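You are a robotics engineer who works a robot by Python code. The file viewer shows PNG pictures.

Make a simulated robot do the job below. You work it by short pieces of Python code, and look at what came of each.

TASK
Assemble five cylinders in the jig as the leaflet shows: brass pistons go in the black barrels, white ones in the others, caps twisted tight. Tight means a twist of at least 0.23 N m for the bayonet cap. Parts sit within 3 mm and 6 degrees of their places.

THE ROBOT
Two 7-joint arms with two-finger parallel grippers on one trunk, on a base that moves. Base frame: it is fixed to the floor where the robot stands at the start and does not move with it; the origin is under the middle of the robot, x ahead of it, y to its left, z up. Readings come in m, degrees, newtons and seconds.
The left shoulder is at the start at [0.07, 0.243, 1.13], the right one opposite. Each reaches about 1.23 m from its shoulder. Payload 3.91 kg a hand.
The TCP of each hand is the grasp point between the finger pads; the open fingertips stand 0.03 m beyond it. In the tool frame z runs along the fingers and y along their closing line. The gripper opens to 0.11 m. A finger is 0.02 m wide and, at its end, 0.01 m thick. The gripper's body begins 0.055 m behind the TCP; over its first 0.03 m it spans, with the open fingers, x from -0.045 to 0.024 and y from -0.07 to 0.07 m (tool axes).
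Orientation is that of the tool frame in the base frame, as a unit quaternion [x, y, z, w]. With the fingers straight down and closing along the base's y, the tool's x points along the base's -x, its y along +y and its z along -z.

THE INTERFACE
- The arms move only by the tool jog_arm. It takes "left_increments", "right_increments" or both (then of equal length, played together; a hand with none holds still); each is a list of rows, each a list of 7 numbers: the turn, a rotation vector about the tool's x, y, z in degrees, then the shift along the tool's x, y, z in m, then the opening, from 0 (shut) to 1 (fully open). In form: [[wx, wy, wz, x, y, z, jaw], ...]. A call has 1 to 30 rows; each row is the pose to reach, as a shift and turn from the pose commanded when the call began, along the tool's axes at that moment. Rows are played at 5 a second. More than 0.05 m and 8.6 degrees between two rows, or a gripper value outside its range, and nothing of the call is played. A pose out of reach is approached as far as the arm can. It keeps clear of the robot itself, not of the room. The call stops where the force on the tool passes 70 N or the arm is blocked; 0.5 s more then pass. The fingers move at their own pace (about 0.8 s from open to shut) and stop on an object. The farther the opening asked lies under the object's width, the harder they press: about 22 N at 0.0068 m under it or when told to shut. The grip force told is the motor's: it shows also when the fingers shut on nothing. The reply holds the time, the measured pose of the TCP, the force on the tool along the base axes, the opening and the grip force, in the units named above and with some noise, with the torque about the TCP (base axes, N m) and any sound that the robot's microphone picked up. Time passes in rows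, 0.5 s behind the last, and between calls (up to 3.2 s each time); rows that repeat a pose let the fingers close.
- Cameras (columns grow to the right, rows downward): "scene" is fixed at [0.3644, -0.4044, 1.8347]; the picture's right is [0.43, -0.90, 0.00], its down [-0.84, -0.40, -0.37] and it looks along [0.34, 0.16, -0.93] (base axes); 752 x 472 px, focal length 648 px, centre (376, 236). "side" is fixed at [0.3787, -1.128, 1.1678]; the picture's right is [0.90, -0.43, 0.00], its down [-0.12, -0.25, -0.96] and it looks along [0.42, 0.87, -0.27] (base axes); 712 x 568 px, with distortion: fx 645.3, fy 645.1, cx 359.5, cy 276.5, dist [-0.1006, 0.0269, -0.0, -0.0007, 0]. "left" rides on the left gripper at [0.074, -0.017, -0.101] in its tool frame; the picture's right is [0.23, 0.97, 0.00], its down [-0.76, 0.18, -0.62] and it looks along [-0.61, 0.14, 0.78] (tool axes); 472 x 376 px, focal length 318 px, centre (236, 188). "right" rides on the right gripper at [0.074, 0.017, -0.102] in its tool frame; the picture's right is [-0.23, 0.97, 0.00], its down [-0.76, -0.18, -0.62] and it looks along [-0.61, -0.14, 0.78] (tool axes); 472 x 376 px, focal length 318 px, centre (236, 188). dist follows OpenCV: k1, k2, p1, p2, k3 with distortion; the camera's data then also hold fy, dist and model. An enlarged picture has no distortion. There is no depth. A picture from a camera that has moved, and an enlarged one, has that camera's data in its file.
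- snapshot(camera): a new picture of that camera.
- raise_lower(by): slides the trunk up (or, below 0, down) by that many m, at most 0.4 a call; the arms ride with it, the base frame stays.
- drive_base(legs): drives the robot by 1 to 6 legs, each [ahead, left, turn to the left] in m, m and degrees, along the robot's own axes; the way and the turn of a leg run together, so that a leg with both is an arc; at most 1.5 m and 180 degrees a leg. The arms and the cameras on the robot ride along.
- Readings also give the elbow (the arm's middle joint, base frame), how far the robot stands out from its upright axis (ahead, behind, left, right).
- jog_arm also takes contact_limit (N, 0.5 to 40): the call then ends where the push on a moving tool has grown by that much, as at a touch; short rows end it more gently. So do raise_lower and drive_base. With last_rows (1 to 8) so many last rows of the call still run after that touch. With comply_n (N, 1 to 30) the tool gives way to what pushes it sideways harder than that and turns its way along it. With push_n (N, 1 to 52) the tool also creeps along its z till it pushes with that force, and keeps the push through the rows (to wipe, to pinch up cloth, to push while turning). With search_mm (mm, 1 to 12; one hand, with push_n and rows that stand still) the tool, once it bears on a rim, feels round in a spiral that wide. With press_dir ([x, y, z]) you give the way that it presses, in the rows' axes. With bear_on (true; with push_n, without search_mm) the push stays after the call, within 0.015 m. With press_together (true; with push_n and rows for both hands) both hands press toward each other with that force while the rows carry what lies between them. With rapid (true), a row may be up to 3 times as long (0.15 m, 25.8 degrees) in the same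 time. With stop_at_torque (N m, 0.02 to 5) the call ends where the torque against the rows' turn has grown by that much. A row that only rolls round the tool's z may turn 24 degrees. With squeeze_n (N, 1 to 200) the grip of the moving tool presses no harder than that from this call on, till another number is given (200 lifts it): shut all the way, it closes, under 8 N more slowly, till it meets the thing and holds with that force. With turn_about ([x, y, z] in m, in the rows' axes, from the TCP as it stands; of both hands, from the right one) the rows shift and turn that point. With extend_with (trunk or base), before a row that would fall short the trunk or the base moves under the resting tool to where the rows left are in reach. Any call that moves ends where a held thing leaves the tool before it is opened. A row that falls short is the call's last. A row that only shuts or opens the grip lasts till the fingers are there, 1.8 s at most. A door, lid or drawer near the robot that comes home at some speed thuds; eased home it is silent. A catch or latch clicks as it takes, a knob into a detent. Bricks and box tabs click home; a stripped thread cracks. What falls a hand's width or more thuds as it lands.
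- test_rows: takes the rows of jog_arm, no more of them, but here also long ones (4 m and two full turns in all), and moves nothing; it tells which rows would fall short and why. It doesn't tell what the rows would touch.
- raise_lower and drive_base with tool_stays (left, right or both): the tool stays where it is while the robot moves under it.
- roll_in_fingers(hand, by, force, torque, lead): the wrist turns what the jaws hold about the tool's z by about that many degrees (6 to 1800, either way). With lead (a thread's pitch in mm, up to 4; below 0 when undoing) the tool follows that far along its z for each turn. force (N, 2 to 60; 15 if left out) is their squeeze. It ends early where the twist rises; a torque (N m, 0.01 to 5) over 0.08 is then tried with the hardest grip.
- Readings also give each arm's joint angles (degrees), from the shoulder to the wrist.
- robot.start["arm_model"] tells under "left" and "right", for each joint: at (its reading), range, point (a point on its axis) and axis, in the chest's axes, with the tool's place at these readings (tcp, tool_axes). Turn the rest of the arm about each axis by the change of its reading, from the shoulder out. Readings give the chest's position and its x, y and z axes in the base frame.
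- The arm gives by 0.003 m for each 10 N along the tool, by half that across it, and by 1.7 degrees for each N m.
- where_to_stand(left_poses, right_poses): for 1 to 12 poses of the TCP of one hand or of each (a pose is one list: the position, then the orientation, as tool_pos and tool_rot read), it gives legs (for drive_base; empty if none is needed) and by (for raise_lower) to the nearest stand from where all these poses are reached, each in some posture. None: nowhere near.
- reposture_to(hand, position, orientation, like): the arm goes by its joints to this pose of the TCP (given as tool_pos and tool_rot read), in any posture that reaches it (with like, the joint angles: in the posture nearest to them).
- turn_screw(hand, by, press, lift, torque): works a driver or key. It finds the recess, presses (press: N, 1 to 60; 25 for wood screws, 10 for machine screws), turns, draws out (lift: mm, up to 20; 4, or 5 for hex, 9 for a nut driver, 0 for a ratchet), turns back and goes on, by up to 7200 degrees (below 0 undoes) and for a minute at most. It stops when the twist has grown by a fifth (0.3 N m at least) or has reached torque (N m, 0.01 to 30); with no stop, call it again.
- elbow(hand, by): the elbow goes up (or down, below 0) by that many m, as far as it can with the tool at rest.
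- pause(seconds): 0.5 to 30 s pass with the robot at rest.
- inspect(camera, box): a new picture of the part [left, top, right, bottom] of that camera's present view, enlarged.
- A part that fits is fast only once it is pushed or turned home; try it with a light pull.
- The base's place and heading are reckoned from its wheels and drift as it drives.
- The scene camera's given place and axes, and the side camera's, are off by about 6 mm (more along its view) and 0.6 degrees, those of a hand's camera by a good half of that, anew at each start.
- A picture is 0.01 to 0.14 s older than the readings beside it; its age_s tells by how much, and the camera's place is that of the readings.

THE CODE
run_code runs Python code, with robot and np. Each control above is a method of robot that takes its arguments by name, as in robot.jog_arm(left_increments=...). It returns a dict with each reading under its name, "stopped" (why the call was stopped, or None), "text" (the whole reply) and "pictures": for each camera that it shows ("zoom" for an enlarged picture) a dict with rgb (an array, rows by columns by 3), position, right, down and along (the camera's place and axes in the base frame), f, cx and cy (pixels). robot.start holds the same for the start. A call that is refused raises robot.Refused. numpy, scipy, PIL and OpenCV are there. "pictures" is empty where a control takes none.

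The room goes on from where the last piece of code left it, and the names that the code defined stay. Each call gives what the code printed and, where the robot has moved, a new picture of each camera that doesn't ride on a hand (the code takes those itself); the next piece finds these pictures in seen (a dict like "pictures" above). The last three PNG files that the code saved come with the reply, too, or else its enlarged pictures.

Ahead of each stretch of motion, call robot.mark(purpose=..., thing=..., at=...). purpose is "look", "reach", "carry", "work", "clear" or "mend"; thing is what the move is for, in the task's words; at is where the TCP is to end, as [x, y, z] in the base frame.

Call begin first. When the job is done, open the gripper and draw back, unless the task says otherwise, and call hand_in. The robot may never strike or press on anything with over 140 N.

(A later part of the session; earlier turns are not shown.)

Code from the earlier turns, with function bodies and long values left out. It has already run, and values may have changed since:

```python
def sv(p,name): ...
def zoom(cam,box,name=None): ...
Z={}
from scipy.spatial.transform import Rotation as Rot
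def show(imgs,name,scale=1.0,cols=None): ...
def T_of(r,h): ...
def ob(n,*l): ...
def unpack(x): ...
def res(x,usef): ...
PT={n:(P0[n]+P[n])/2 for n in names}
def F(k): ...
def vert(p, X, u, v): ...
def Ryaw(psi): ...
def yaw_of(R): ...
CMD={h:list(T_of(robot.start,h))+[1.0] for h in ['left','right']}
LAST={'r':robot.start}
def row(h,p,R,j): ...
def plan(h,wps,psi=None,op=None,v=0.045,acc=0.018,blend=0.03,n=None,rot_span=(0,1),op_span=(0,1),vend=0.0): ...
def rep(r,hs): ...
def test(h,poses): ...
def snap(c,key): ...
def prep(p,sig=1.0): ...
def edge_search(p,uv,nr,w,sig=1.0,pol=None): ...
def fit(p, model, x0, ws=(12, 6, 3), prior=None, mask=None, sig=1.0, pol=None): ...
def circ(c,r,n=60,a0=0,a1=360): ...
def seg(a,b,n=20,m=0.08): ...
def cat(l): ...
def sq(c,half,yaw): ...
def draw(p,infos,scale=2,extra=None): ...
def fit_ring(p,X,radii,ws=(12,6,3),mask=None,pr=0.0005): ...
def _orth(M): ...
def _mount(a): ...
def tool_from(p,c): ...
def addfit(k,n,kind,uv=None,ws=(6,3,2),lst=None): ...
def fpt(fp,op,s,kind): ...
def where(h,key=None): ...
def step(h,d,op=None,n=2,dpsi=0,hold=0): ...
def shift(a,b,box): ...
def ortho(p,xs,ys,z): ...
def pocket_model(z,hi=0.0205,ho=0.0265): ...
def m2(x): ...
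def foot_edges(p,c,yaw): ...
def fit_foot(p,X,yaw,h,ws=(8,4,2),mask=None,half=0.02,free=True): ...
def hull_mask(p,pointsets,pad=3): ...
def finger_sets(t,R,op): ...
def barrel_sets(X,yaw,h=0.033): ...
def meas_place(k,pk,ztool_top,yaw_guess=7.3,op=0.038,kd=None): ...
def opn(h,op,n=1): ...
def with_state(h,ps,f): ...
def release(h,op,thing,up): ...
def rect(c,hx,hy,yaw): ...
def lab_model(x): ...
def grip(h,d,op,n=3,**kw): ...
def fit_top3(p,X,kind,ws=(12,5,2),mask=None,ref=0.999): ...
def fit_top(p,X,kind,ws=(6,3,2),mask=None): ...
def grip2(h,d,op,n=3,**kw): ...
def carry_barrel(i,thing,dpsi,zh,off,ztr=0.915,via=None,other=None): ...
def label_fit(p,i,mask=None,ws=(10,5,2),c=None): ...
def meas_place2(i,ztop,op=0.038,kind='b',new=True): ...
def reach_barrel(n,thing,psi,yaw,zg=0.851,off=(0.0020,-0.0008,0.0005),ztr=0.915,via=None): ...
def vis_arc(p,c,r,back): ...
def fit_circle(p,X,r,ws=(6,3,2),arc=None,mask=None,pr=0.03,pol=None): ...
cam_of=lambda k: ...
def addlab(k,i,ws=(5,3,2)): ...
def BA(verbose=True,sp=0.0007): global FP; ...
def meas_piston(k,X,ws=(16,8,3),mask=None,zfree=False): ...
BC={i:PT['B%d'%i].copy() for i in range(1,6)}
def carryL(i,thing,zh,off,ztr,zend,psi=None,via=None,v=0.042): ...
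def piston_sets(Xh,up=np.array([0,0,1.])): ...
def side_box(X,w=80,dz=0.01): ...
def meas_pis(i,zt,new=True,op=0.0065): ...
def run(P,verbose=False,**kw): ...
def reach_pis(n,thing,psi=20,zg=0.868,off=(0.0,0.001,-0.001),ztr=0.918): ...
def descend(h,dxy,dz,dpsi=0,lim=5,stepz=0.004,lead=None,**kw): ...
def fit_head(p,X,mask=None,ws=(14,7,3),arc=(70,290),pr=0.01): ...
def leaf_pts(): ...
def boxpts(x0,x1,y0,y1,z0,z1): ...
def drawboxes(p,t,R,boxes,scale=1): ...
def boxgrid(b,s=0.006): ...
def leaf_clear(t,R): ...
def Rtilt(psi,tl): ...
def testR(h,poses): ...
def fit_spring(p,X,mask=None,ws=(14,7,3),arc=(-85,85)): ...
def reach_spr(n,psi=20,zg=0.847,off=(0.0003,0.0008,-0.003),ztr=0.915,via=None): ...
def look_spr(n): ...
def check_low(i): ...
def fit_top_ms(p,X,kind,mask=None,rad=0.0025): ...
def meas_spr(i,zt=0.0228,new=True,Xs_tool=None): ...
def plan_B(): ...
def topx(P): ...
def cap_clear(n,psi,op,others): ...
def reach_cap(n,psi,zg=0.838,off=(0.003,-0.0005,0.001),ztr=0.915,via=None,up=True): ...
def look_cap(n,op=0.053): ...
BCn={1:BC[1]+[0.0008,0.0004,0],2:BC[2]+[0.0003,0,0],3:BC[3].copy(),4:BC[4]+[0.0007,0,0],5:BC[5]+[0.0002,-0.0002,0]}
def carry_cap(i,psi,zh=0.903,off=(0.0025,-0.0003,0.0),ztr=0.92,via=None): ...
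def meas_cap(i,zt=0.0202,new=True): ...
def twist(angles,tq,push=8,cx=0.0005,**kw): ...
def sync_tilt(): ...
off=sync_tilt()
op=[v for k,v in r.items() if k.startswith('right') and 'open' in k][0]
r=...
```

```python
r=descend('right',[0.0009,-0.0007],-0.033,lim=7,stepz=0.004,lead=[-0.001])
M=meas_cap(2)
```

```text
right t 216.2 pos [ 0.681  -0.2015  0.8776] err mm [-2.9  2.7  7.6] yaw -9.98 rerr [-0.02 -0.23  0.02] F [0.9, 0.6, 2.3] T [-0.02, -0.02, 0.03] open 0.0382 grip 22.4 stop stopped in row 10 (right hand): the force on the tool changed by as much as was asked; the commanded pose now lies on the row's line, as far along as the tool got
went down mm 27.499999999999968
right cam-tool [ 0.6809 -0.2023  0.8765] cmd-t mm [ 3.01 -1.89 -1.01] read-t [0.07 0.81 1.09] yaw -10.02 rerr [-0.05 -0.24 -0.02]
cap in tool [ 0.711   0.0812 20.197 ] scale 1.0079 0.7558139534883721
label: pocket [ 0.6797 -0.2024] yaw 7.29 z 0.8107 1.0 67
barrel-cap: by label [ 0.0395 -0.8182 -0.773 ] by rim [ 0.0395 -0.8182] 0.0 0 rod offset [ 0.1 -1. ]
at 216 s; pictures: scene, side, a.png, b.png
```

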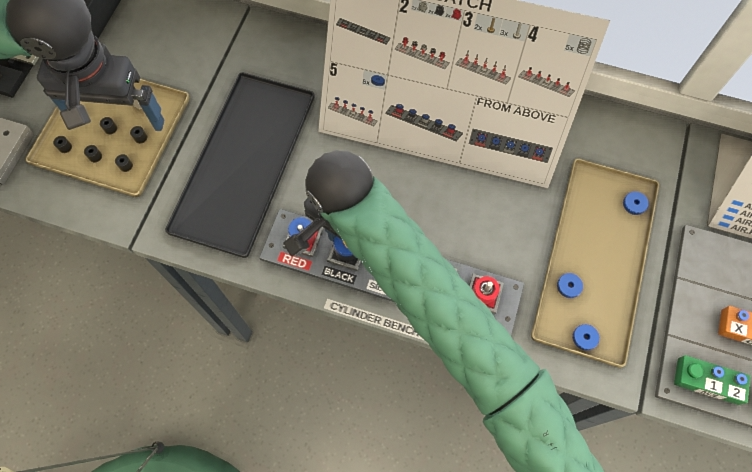

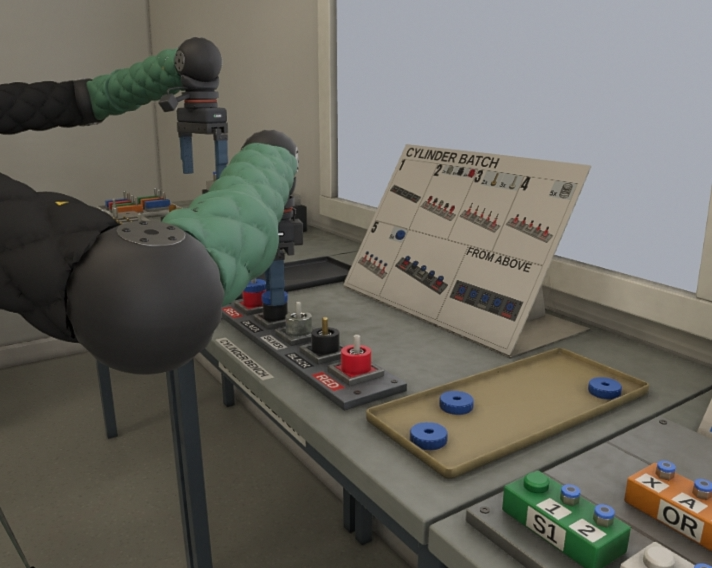

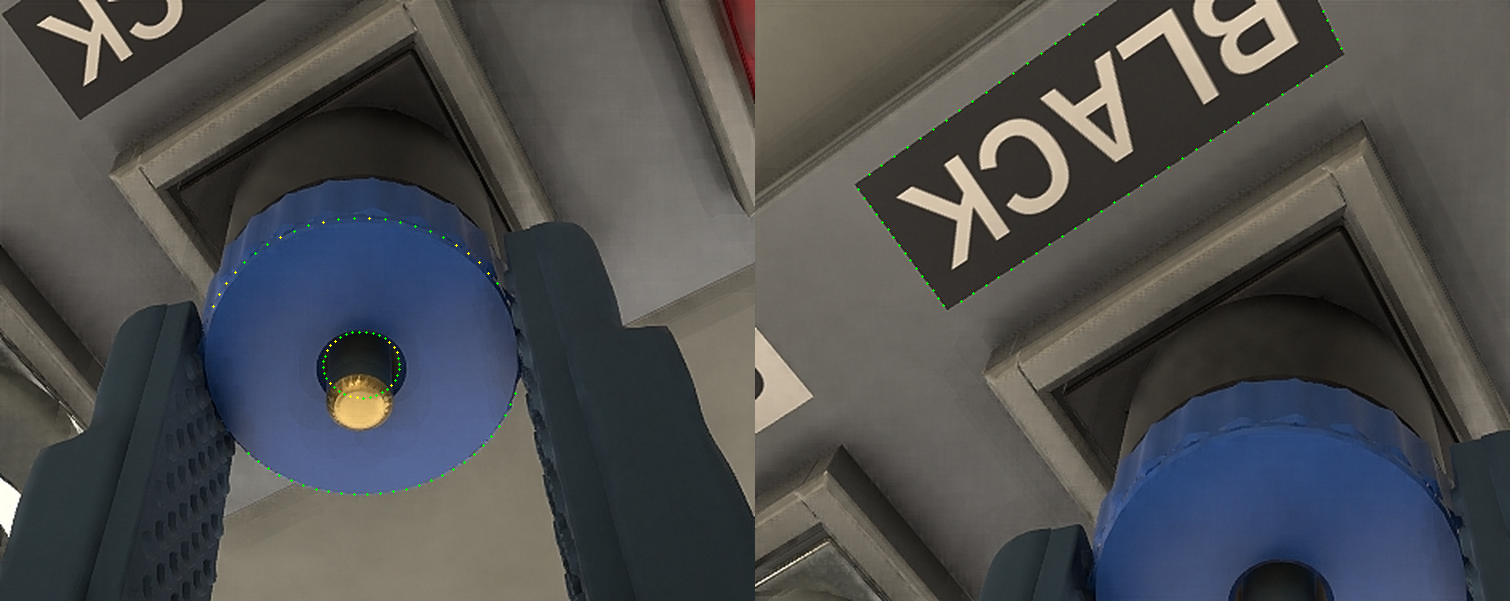

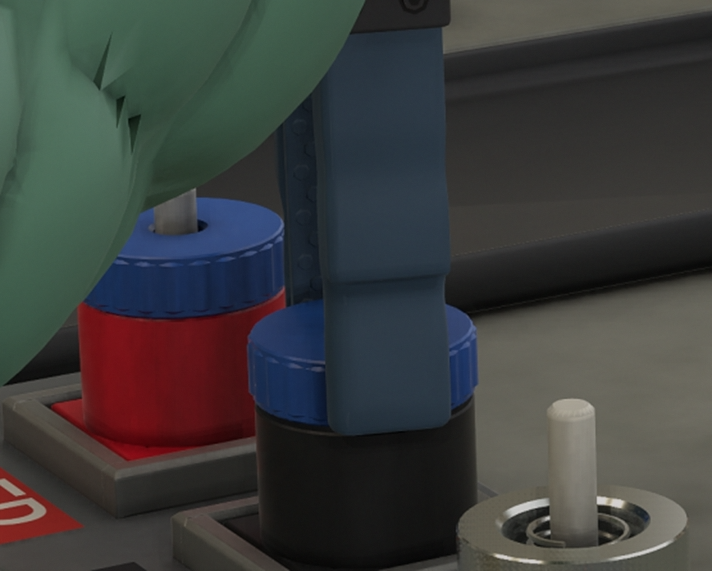

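```python
robot.mark(purpose='work',thing='cap',at=[float(BCn[2][0]),float(BCn[2][1]),0.876])
r=twist([0,8,20,34,48,60,70,77,82,85,87.5,89.5,91,92.5,93.5,93.5],0.40,push=8,cx=0.0005)
print(r['text'])
Z['rB']=zoom('right',[150,40,330,210]); Z['dA']=zoom('side',side_box(BC[2],80,0.02)); sv(Z['rB'],'a.png'); sv(Z['dA'],'b.png')
```

```text
right t 220.4 pos [ 0.6808 -0.2024  0.8767] err mm [-2.5  2.2  2.1] yaw -102.59 rerr [0.   0.   0.91] F [0.4, 2.2, 9.6] T [0.0, 0.0, 0.28] open 0.0382 grip 21.6 stop None
turned 92.6  dz -0.9
["right joints allow a turn about the tool's z of: [190.0, -160.0]"]
time_s: 220.4
left_tool_pos: [0.6607, 0.1518, 1.0332]
left_tool_rot: [-0.171, 0.985, -0.001, -0.001]
left_ft_force: [-0.3, -0.1, 0.5]
left_wrist_torque: [-0.06, 0.0, -0.03]
left_opening: 0.1097
left_gripper_force: 0.1
left_joint angles: [91.1, 46.8, -80.2, 118.8, -84.4, 98.7, -87.7]
left_elbow: [0.4679, 0.6136, 1.1493]
right_tool_pos: [0.6808, -0.2024, 0.8767]
right_tool_rot: [0.78, 0.625, 0.0, 0.0]
right_ft_force: [0.4, 2.2, 9.6]
right_wrist_torque: [0.0, 0.0, 0.28]
right_opening: 0.0382
right_gripper_force: 21.6
right_joint angles: [65.4, 49.0, -67.0, 117.4, -103.1, 100.3, -13.6]
right_elbow: [0.4226, -0.627, 0.9895]
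right joints allow a turn about the tool's z of: [190.0, -160.0]
trunk travel left (down, up): [-0.58, 0.36]
robot x, y, heading: [0.0003, 0.002, 0.0]
stands out: [0.74, 0.27, 0.696, 0.719]
chest position: [0.0104, -0.0011, 1.1337]
chest axes: [[1.0, 0.0, -0.0089], [0.0001, 1.0, 0.0001], [0.0089, -0.0001, 1.0]]
at 220 s; pictures: scene, side, a.png, b.png
```

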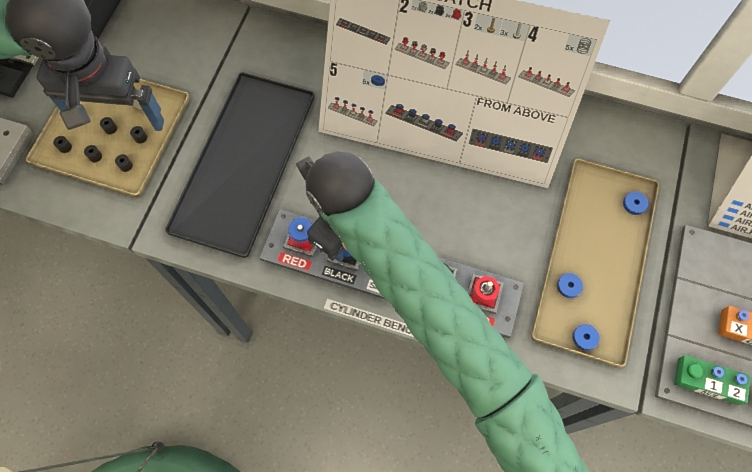

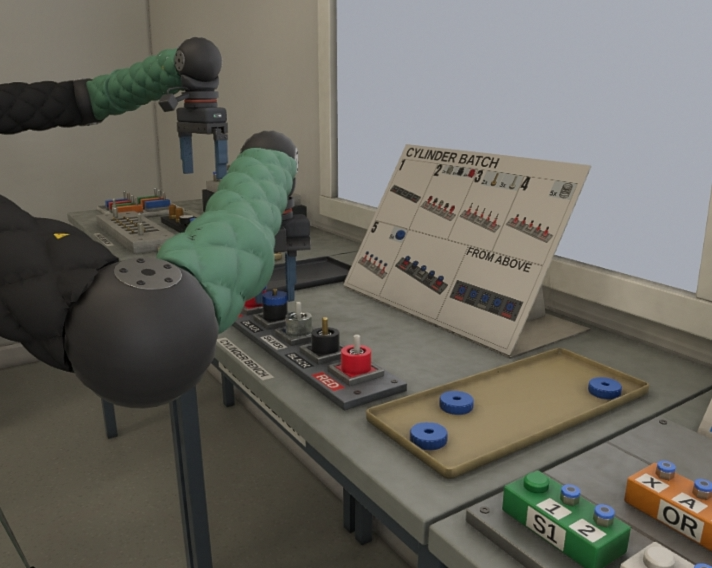

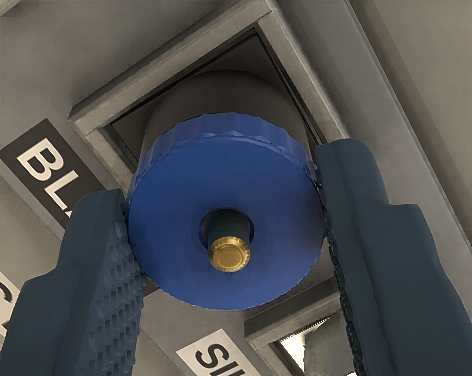

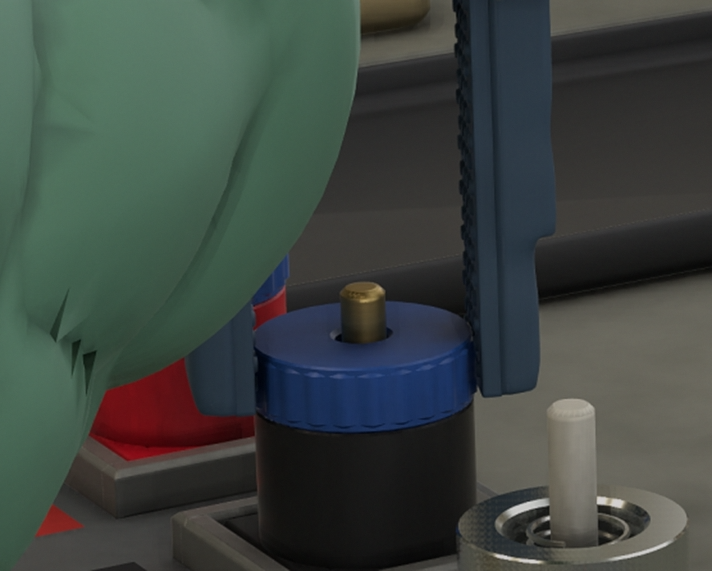

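```python
r=twist([1,2,2],0.48,push=None,cx=0.0005)
```

```text
right t 221.3 pos [ 0.6807 -0.2025  0.8764] err mm [-2.6  2.1  2.1] yaw -104.79 rerr [ 0.07 -0.09  0.71] F [0.6, -1.3, 7.0] T [-0.06, -0.01, 0.35] open 0.0382 grip 22.4 stop None
turned 2.2  dz -0.3
["right joints allow a turn about the tool's z of: [190.0, -160.0]"]
at 221 s; pictures: scene, side
```

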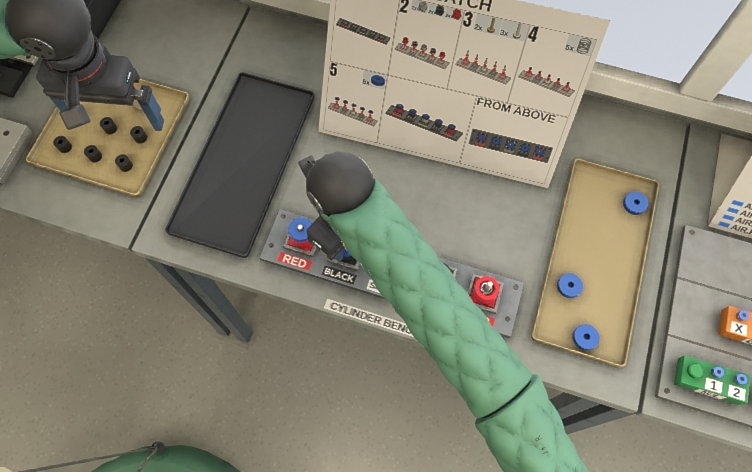

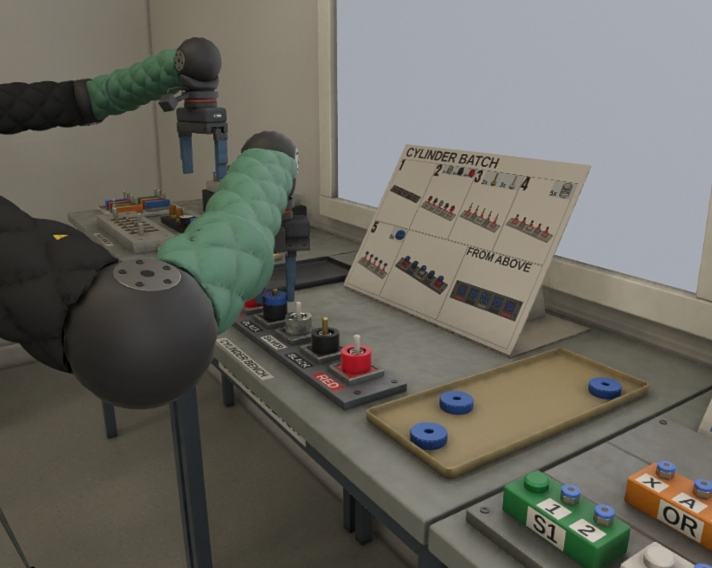

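```python
r=release('right',0.053,'cap',0.0)
print(sync_tilt())
print(test('right',[([0.87,-0.53,0.922],-90),([0.9756,-0.6125,0.897],-83),([0.9756,-0.6125,0.836],-83)]))
```

```text
right t 222.7 pos [ 0.6797 -0.2027  0.8771] err mm [-3.6  1.9  2.8] yaw -104.70 rerr [ 0.07 -0.09  0.8 ] F [0.1, 0.5, -0.2] T [0.01, 0.0, 0.0] open 0.0533 grip 0.0 stop None
right cam-tool [ 0.6795 -0.203   0.877 ] cmd-t mm [ 3.85 -1.62 -2.7 ] read-t [0.23 0.27 0.1 ] yaw -104.65 rerr [ 0.01 -0.13  0.85]
[ 0.004  -0.0014 -0.0024]
every row is in reach
None
at 223 s; pictures: scene, side
```

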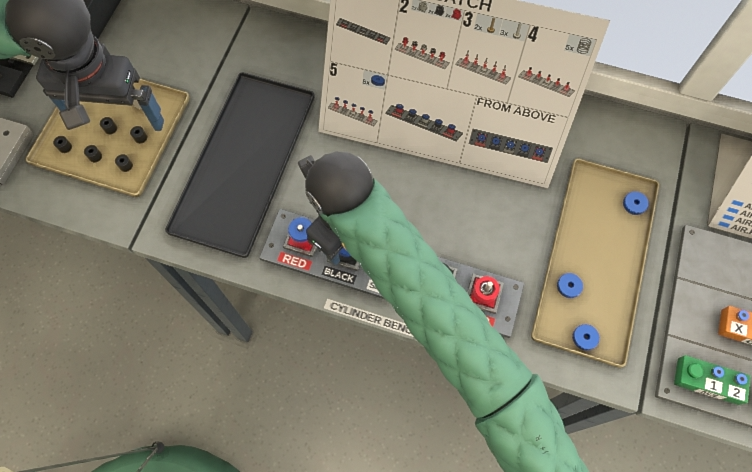

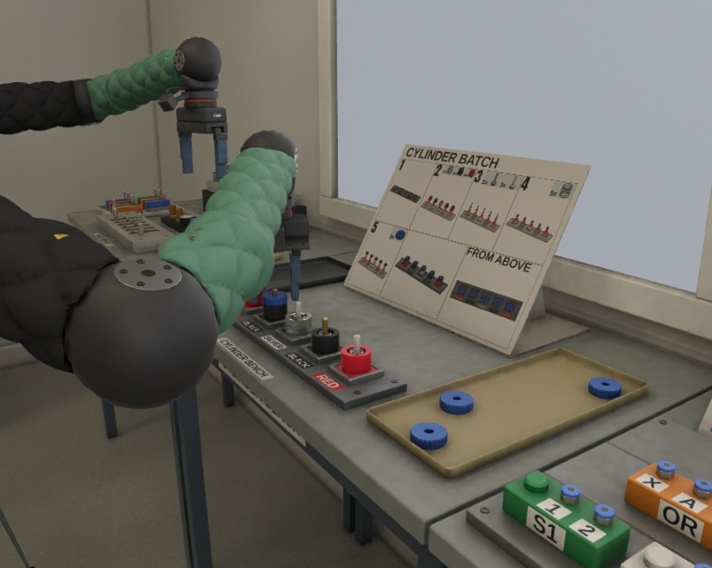

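```python
dv=reach_cap('c5',-83,ztr=0.922,off=(0.0025,-0.0012,0.001),via=(0.87,-0.53))
print(dv)
```

```text
right t 226.9 pos [ 0.9677 -0.6145  0.8449] err mm [-7.9 -2.   5.9] yaw -83.51 rerr [ 0.12 -0.56 -0.51] F [0.4, -0.7, 12.8] T [0.11, -0.32, -0.01] open 0.0533 grip 0.1 stop None
right cam-tool [ 0.9677 -0.6162  0.845 ] cmd-t mm [ 7.95  3.72 -6.02] read-t [ 0.01  1.74 -0.12] yaw -83.52 rerr [ 0.06 -0.74 -0.52]
[ 0.9762 -0.6125  0.8144] scale 1.0512 0.7362637362637363 in tool [ 2.7359  8.4741 30.7352] by scale [ 5.73    8.801  24.9746] world [  8.4199   6.7124 -24.861 ]
[ 0.0084  0.0067 -0.0249]
at 227 s; pictures: scene, side, a.png
```

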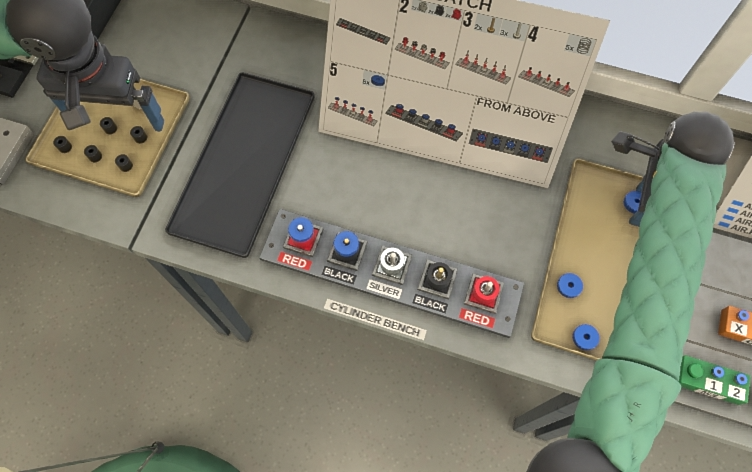

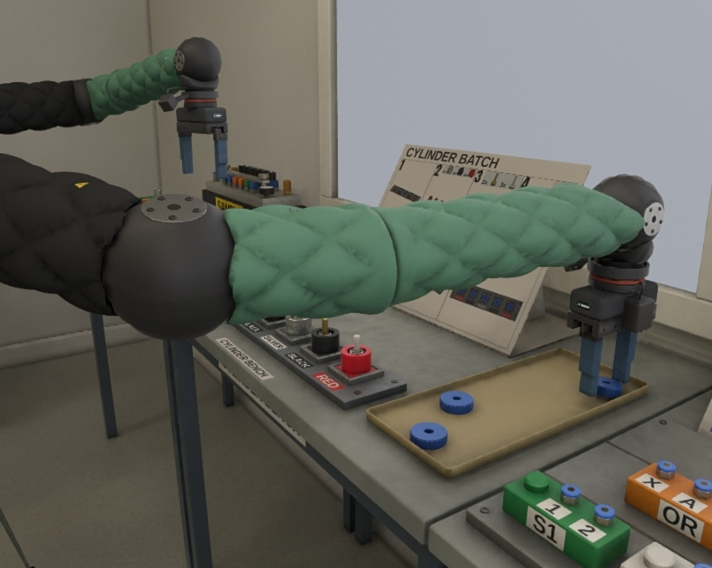

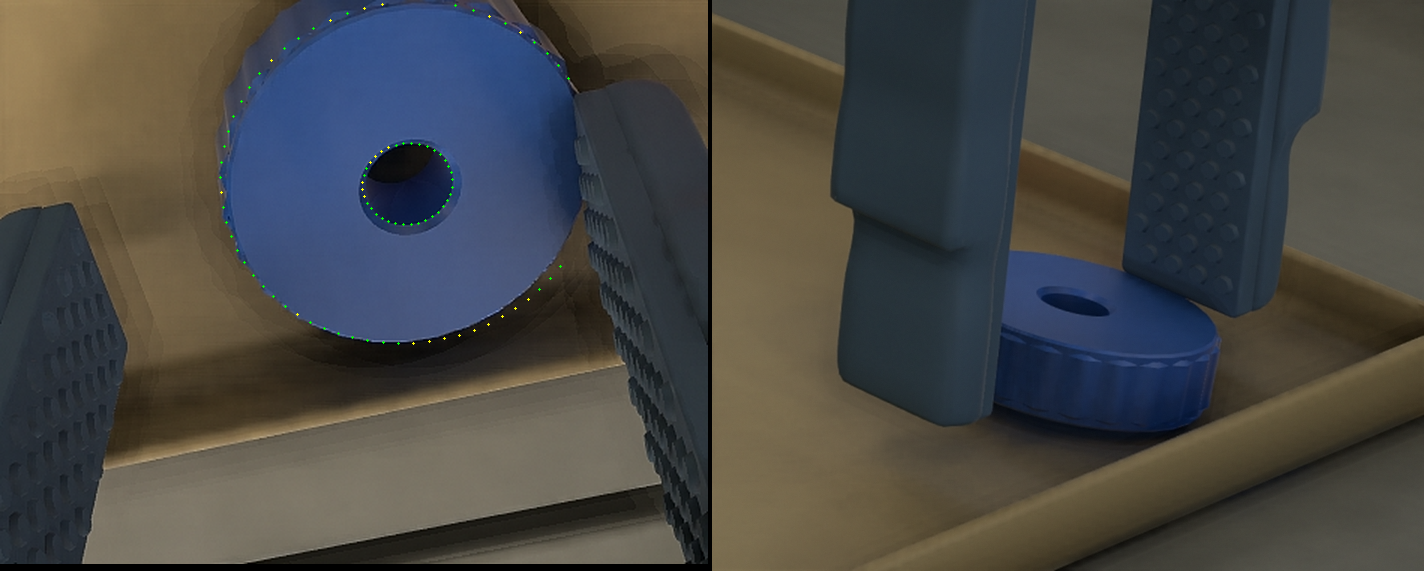

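```python
p0,R,j=CMD['right']
robot.mark(purpose='mend',thing='cap',at=[0.9745,-0.612,0.851])
r=run({'right':[(p0+np.array(d),R,j) for d in ([0,0,0.009],[0.003,0.001,0.012],[0.007,0.003,0.012])]})
dv=look_cap('c5'); print(dv)
```

```text
right t 228.2 pos [ 0.9738 -0.61    0.8511] err mm [-8.8 -0.5  0.1] yaw -83.43 rerr [ 0.    0.   -0.43] F [0.1, -0.8, -0.8] T [0.0, 0.03, 0.01] open 0.0533 grip 0.2 stop None
right cam-tool [ 0.9739 -0.6106  0.8506] cmd-t mm [8.75 1.07 0.36] read-t [-0.09  0.6   0.46] yaw -83.54 rerr [-0.03  0.02 -0.54]
[ 0.9757 -0.6103  0.8144] scale 1.0071 0.9150943396226415 in tool [ 0.0742  1.8935 36.2449] by scale [ 0.2243  1.9239 35.9551] world [  1.8708   0.4202 -35.9561]
[ 0.0019  0.0004 -0.036 ]
at 228 s; pictures: scene, side, a.png
```

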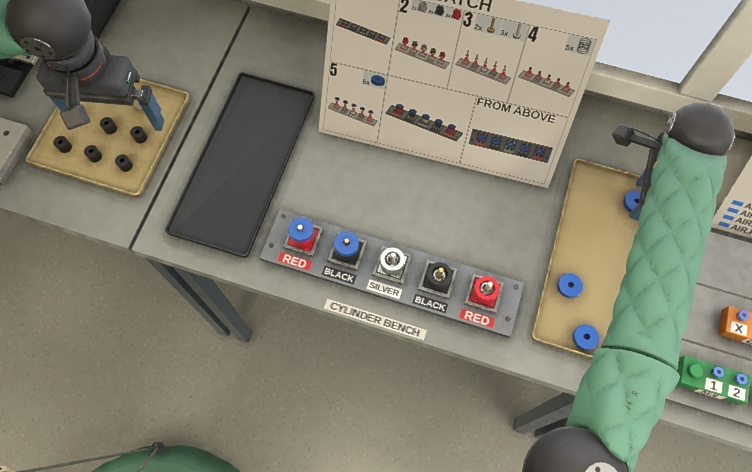

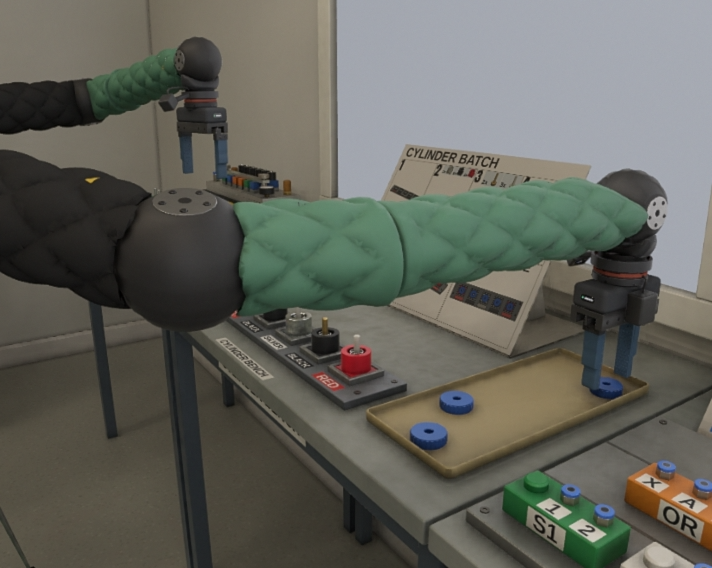

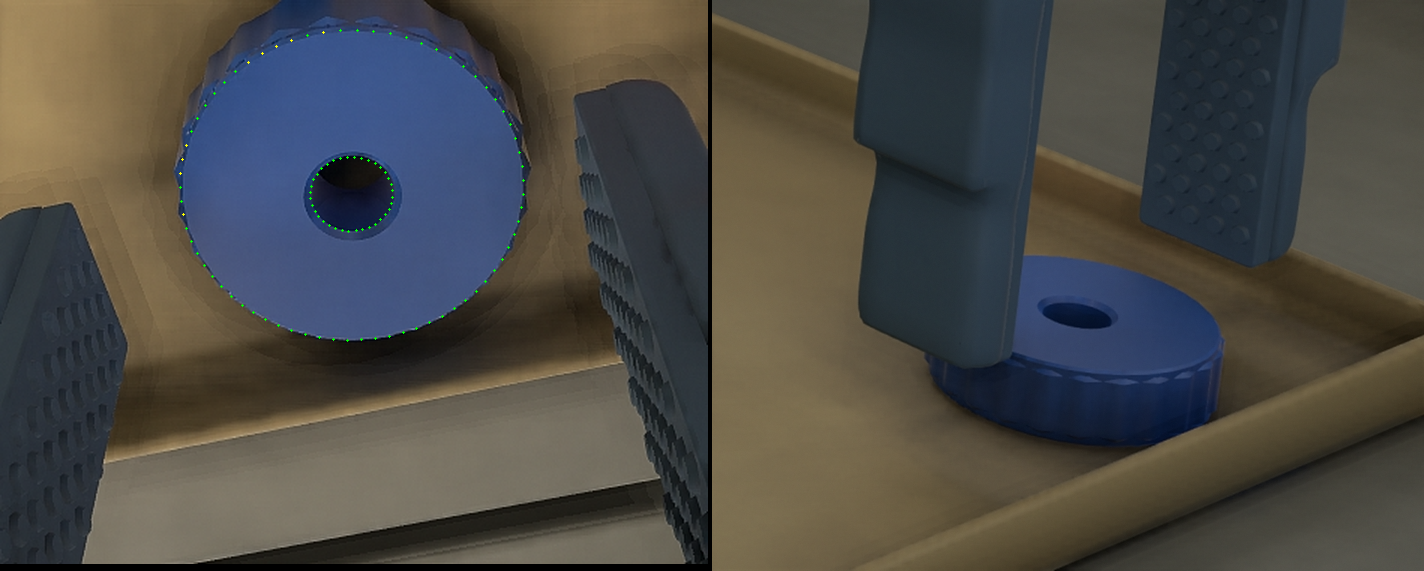

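```python
CMD['right'][0]=CMD['right'][0]+np.array([-0.0046,-0.0015,0]); CMD['right'][1]=Rot.from_euler('z',-0.46,degrees=True).as_matrix()@CMD['right'][1]
p0,R,j=CMD['right']
robot.mark(purpose='reach',thing='cap',at=[0.9757,-0.6103,0.835])
r=run({'right':[(p0+np.array(d),R,j) for d in ([0.002,0.0003,-0.004],[0.002,0.0003,-0.011],[0.002,0.0003,-0.0155])]+[(p0+np.array([0.002,0.0003,-0.0155]),R,0.0)]*3})
t,Rr=where('right','rA'); Z['rB']=zoom('right',[150,40,330,210]); t,Rr=tool_from(Z['rB'],'right'); p=F('rB'); fs=finger_sets(t,Rr,0.039)
Xc,sc,I1=fit_top(p,t+Rr@np.array([0,0,0.0202]),'c',ws=(12,6,3,2),mask=hull_mask(p,fs)); print('cap in tool',Rr.T@(Xc-t)*1000,'scale %.4f'%sc,I1['frac'])
Z['dA']=zoom('side',side_box(PT['c5'],80,0.005)); show([draw(p,[I1],1.5),Z['dA']],'a.png')
```

```text
right t 230.8 pos [ 0.977  -0.6102  0.8359] err mm [-3.   0.5  0.4] yaw -83.51 rerr [-0.24 -0.09 -0.05] F [0.2, 0.2, -0.1] T [-0.03, 0.0, -0.02] open 0.0378 grip 21.9 stop None
right cam-tool [ 0.9765 -0.6115  0.8354] cmd-t mm [3.53 0.78 0.06] read-t [0.49 1.31 0.46] yaw -83.49 rerr [-0.31  0.16 -0.03]
cap in tool [ 1.6067 -0.0346 20.1919] scale 1.0118 0.9186046511627907
at 231 s; pictures: scene, side, a.png
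```

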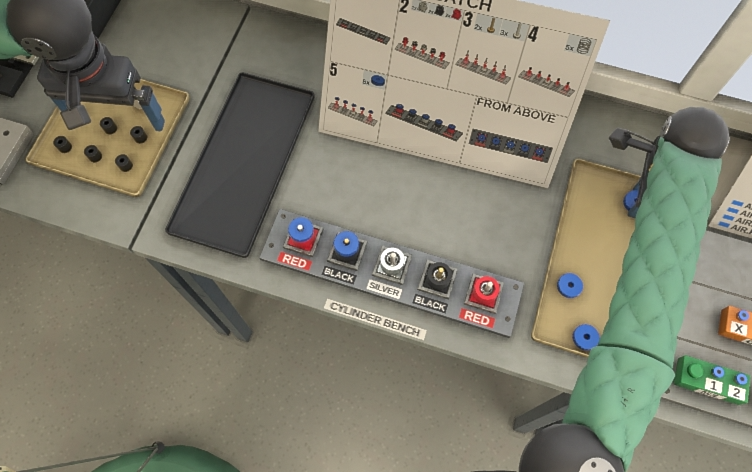

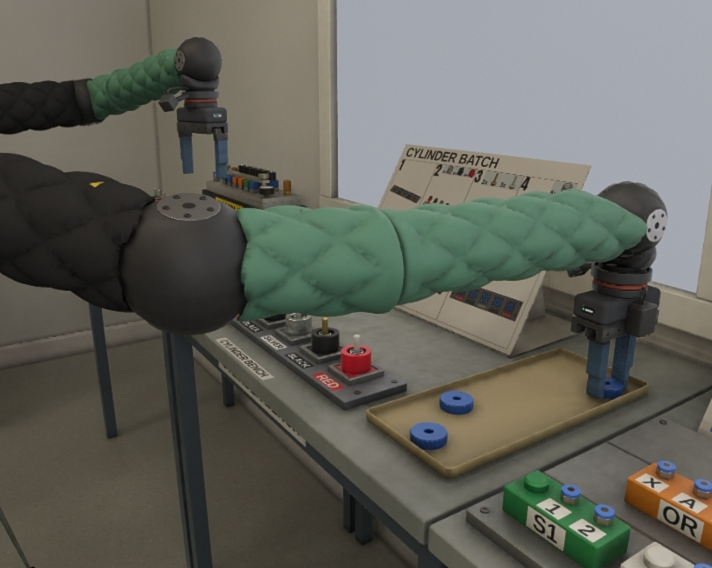

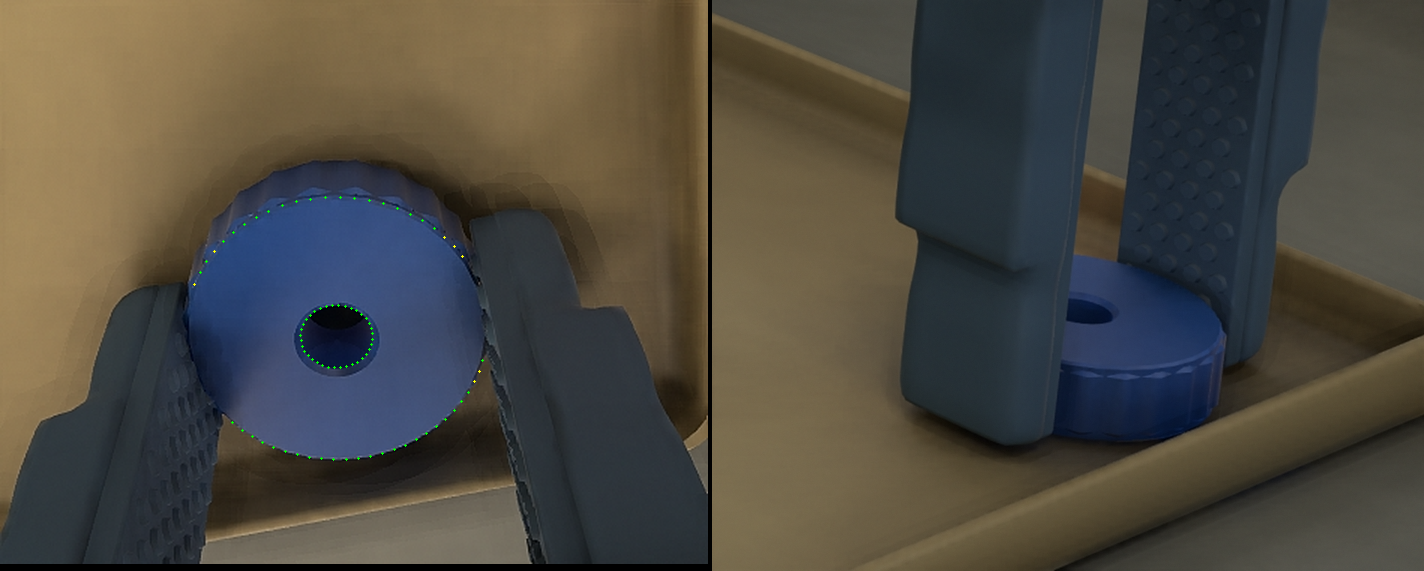

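```python
r=carry_cap(3,-10,off=(0.004,-0.0011,0),via=(0.86,-0.53))
M=meas_cap(3)
```

```text
right t 234.6 pos [ 0.6904 -0.2777  0.902 ] err mm [-4.3  2.8 -1. ] yaw -10.33 rerr [-0.11  0.01 -0.33] F [-0.4, -0.5, 0.9] T [-0.01, 0.01, 0.01] open 0.0378 grip 22.1 stop None
right cam-tool [ 0.6904 -0.2775  0.9008] cmd-t mm [ 4.29 -2.98  2.19] read-t [-0.   -0.16  1.19] yaw -10.46 rerr [ 0.06  0.05 -0.46]
cap in tool [ 1.4643 -0.0007 20.2015] scale 0.9995 0.8953488372093024
label: pocket [ 0.6895 -0.2793] yaw 7.22 z 0.8108 1.0 63
barrel-cap: by label [  1.5789  -1.382  -25.0349] by rim [ 1.4809 -1.2384] 0.8679245283018868 53 rod offset [-0.3 -0.8]
at 235 s; pictures: scene, side, a.png, b.png
```

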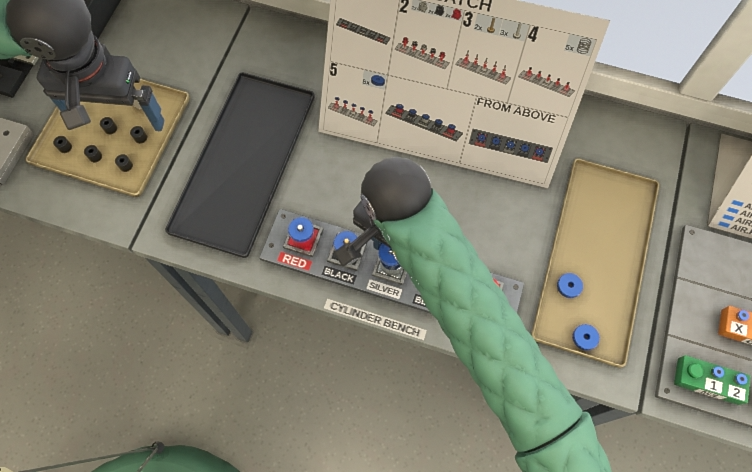

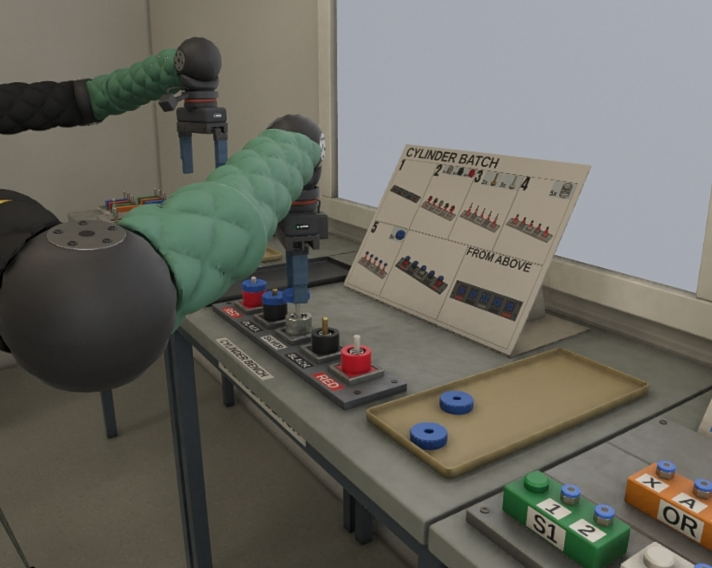

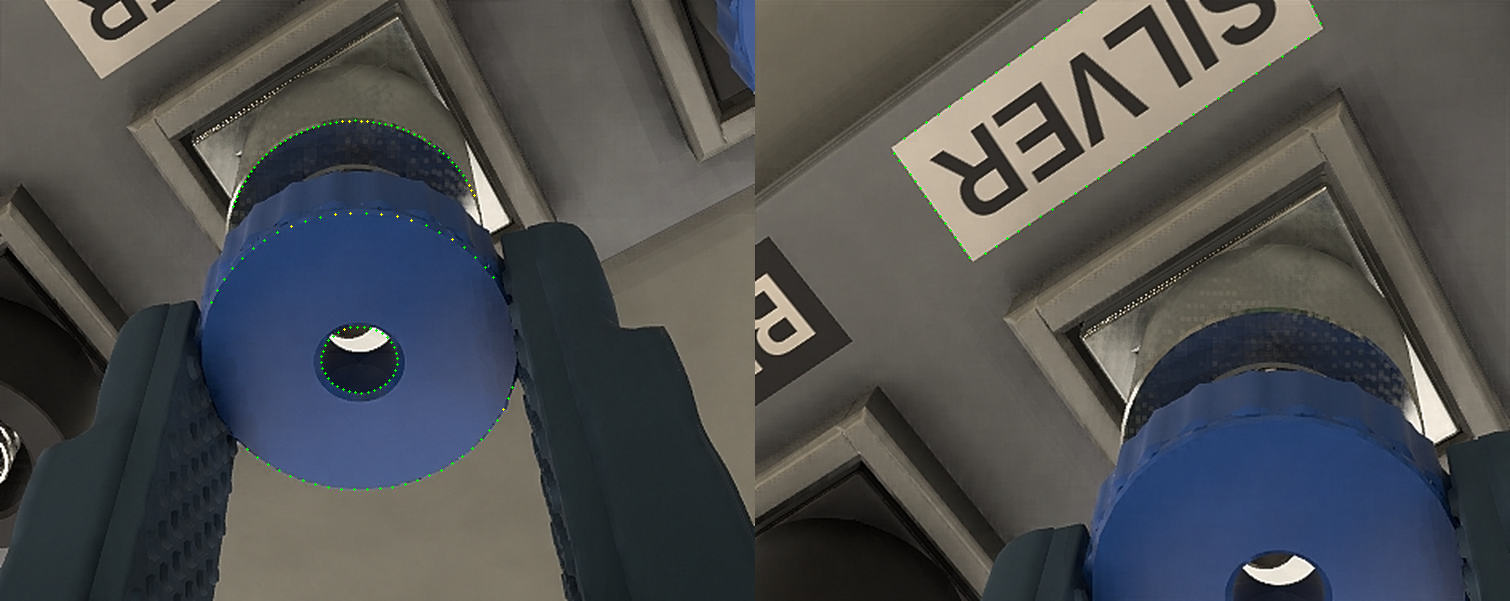

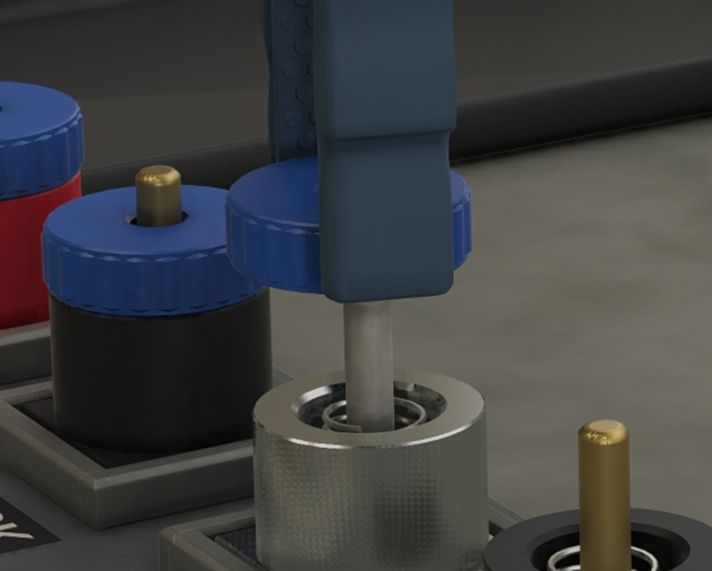

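```python
r=descend('right',[0.0016,-0.0016],-0.031,lim=7,stepz=0.004,lead=[-0.0005])
M=meas_cap(3)
```

```text
right t 237.1 pos [ 0.694  -0.2805  0.879 ] err mm [-2.3  1.6  7. ] yaw -10.33 rerr [-0.1   0.12 -0.33] F [-1.0, 0.1, 2.8] T [-0.09, -0.07, 0.01] open 0.0377 grip 22.4 stop stopped in row 9 (right hand): the force on the tool changed by as much as was asked; the commanded pose now lies on the row's line, as far along as the tool got
went down mm 23.00000000000002
right cam-tool [ 0.6927 -0.2801  0.8771] cmd-t mm [ 3.59 -1.99  2.94] read-t [ 1.3  -0.37  1.94] yaw -10.50 rerr [-0.02  0.2  -0.5 ]
cap in tool [ 1.8042  0.112  20.206 ] scale 1.0050 0.810126582278481
label: pocket [ 0.6892 -0.2791] yaw 7.22 z 0.8117 1.0 64
barrel-cap: by label [-0.5515  1.2212 -0.4022] by rim [-0.5515  1.2212] 0.0 0 rod offset [-0.3 -0.8]
at 237 s; pictures: scene, side, a.png, b.png
```

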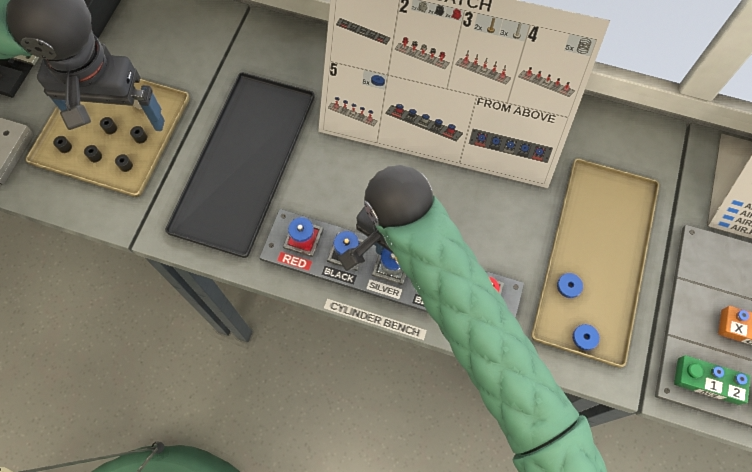

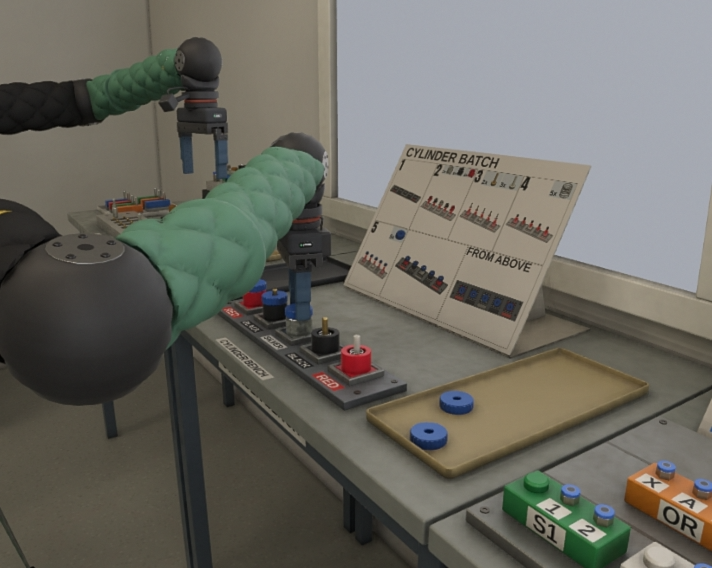

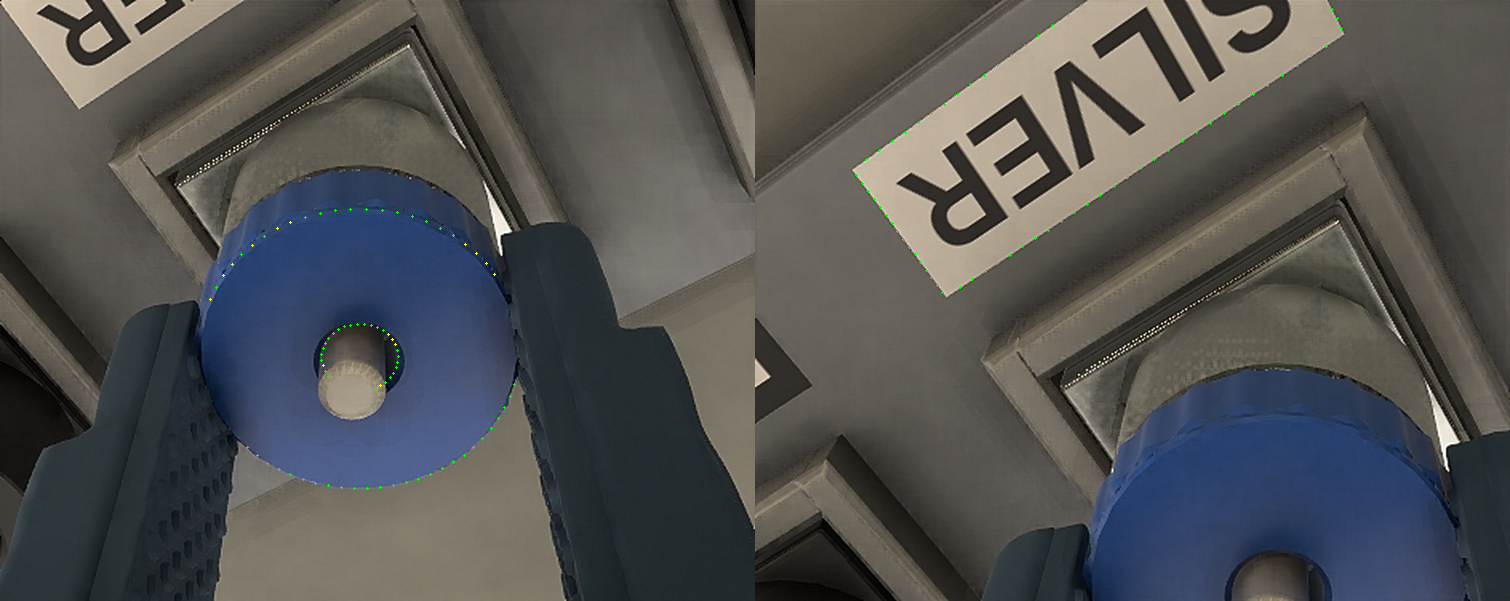

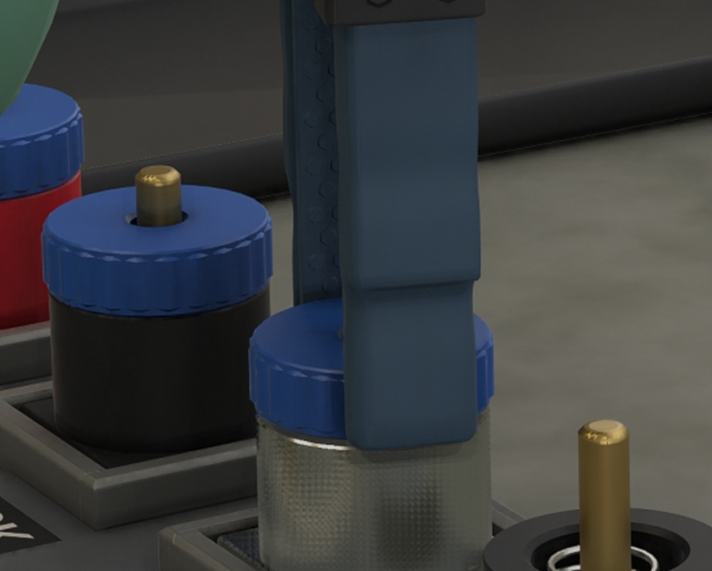

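```python
robot.mark(purpose='work',thing='cap',at=[float(BCn[3][0]),float(BCn[3][1]),0.876])
r=twist([0,8,20,34,48,60,70,77,82,86,89,91.5,93.5,95,95],0.44,push=8,cx=0.0017)
Z['rB']=zoom('right',[150,40,330,210]); Z['dA']=zoom('side',side_box(BC[3],80,0.02)); sv(Z['rB'],'a.png'); sv(Z['dA'],'b.png')
```

```text
right t 241.1 pos [ 0.691  -0.2805  0.876 ] err mm [-3.2  3.  -1. ] yaw -104.79 rerr [0.11 0.23 0.21] F [-3.4, 1.9, 8.7] T [0.04, 0.1, 0.26] open 0.0372 grip 21.7 stop None
turned 94.5  dz -3.0
["right joints allow a turn about the tool's z of: [190.0, -150.0]"]
at 241 s; pictures: scene, side, a.png, b.png
```

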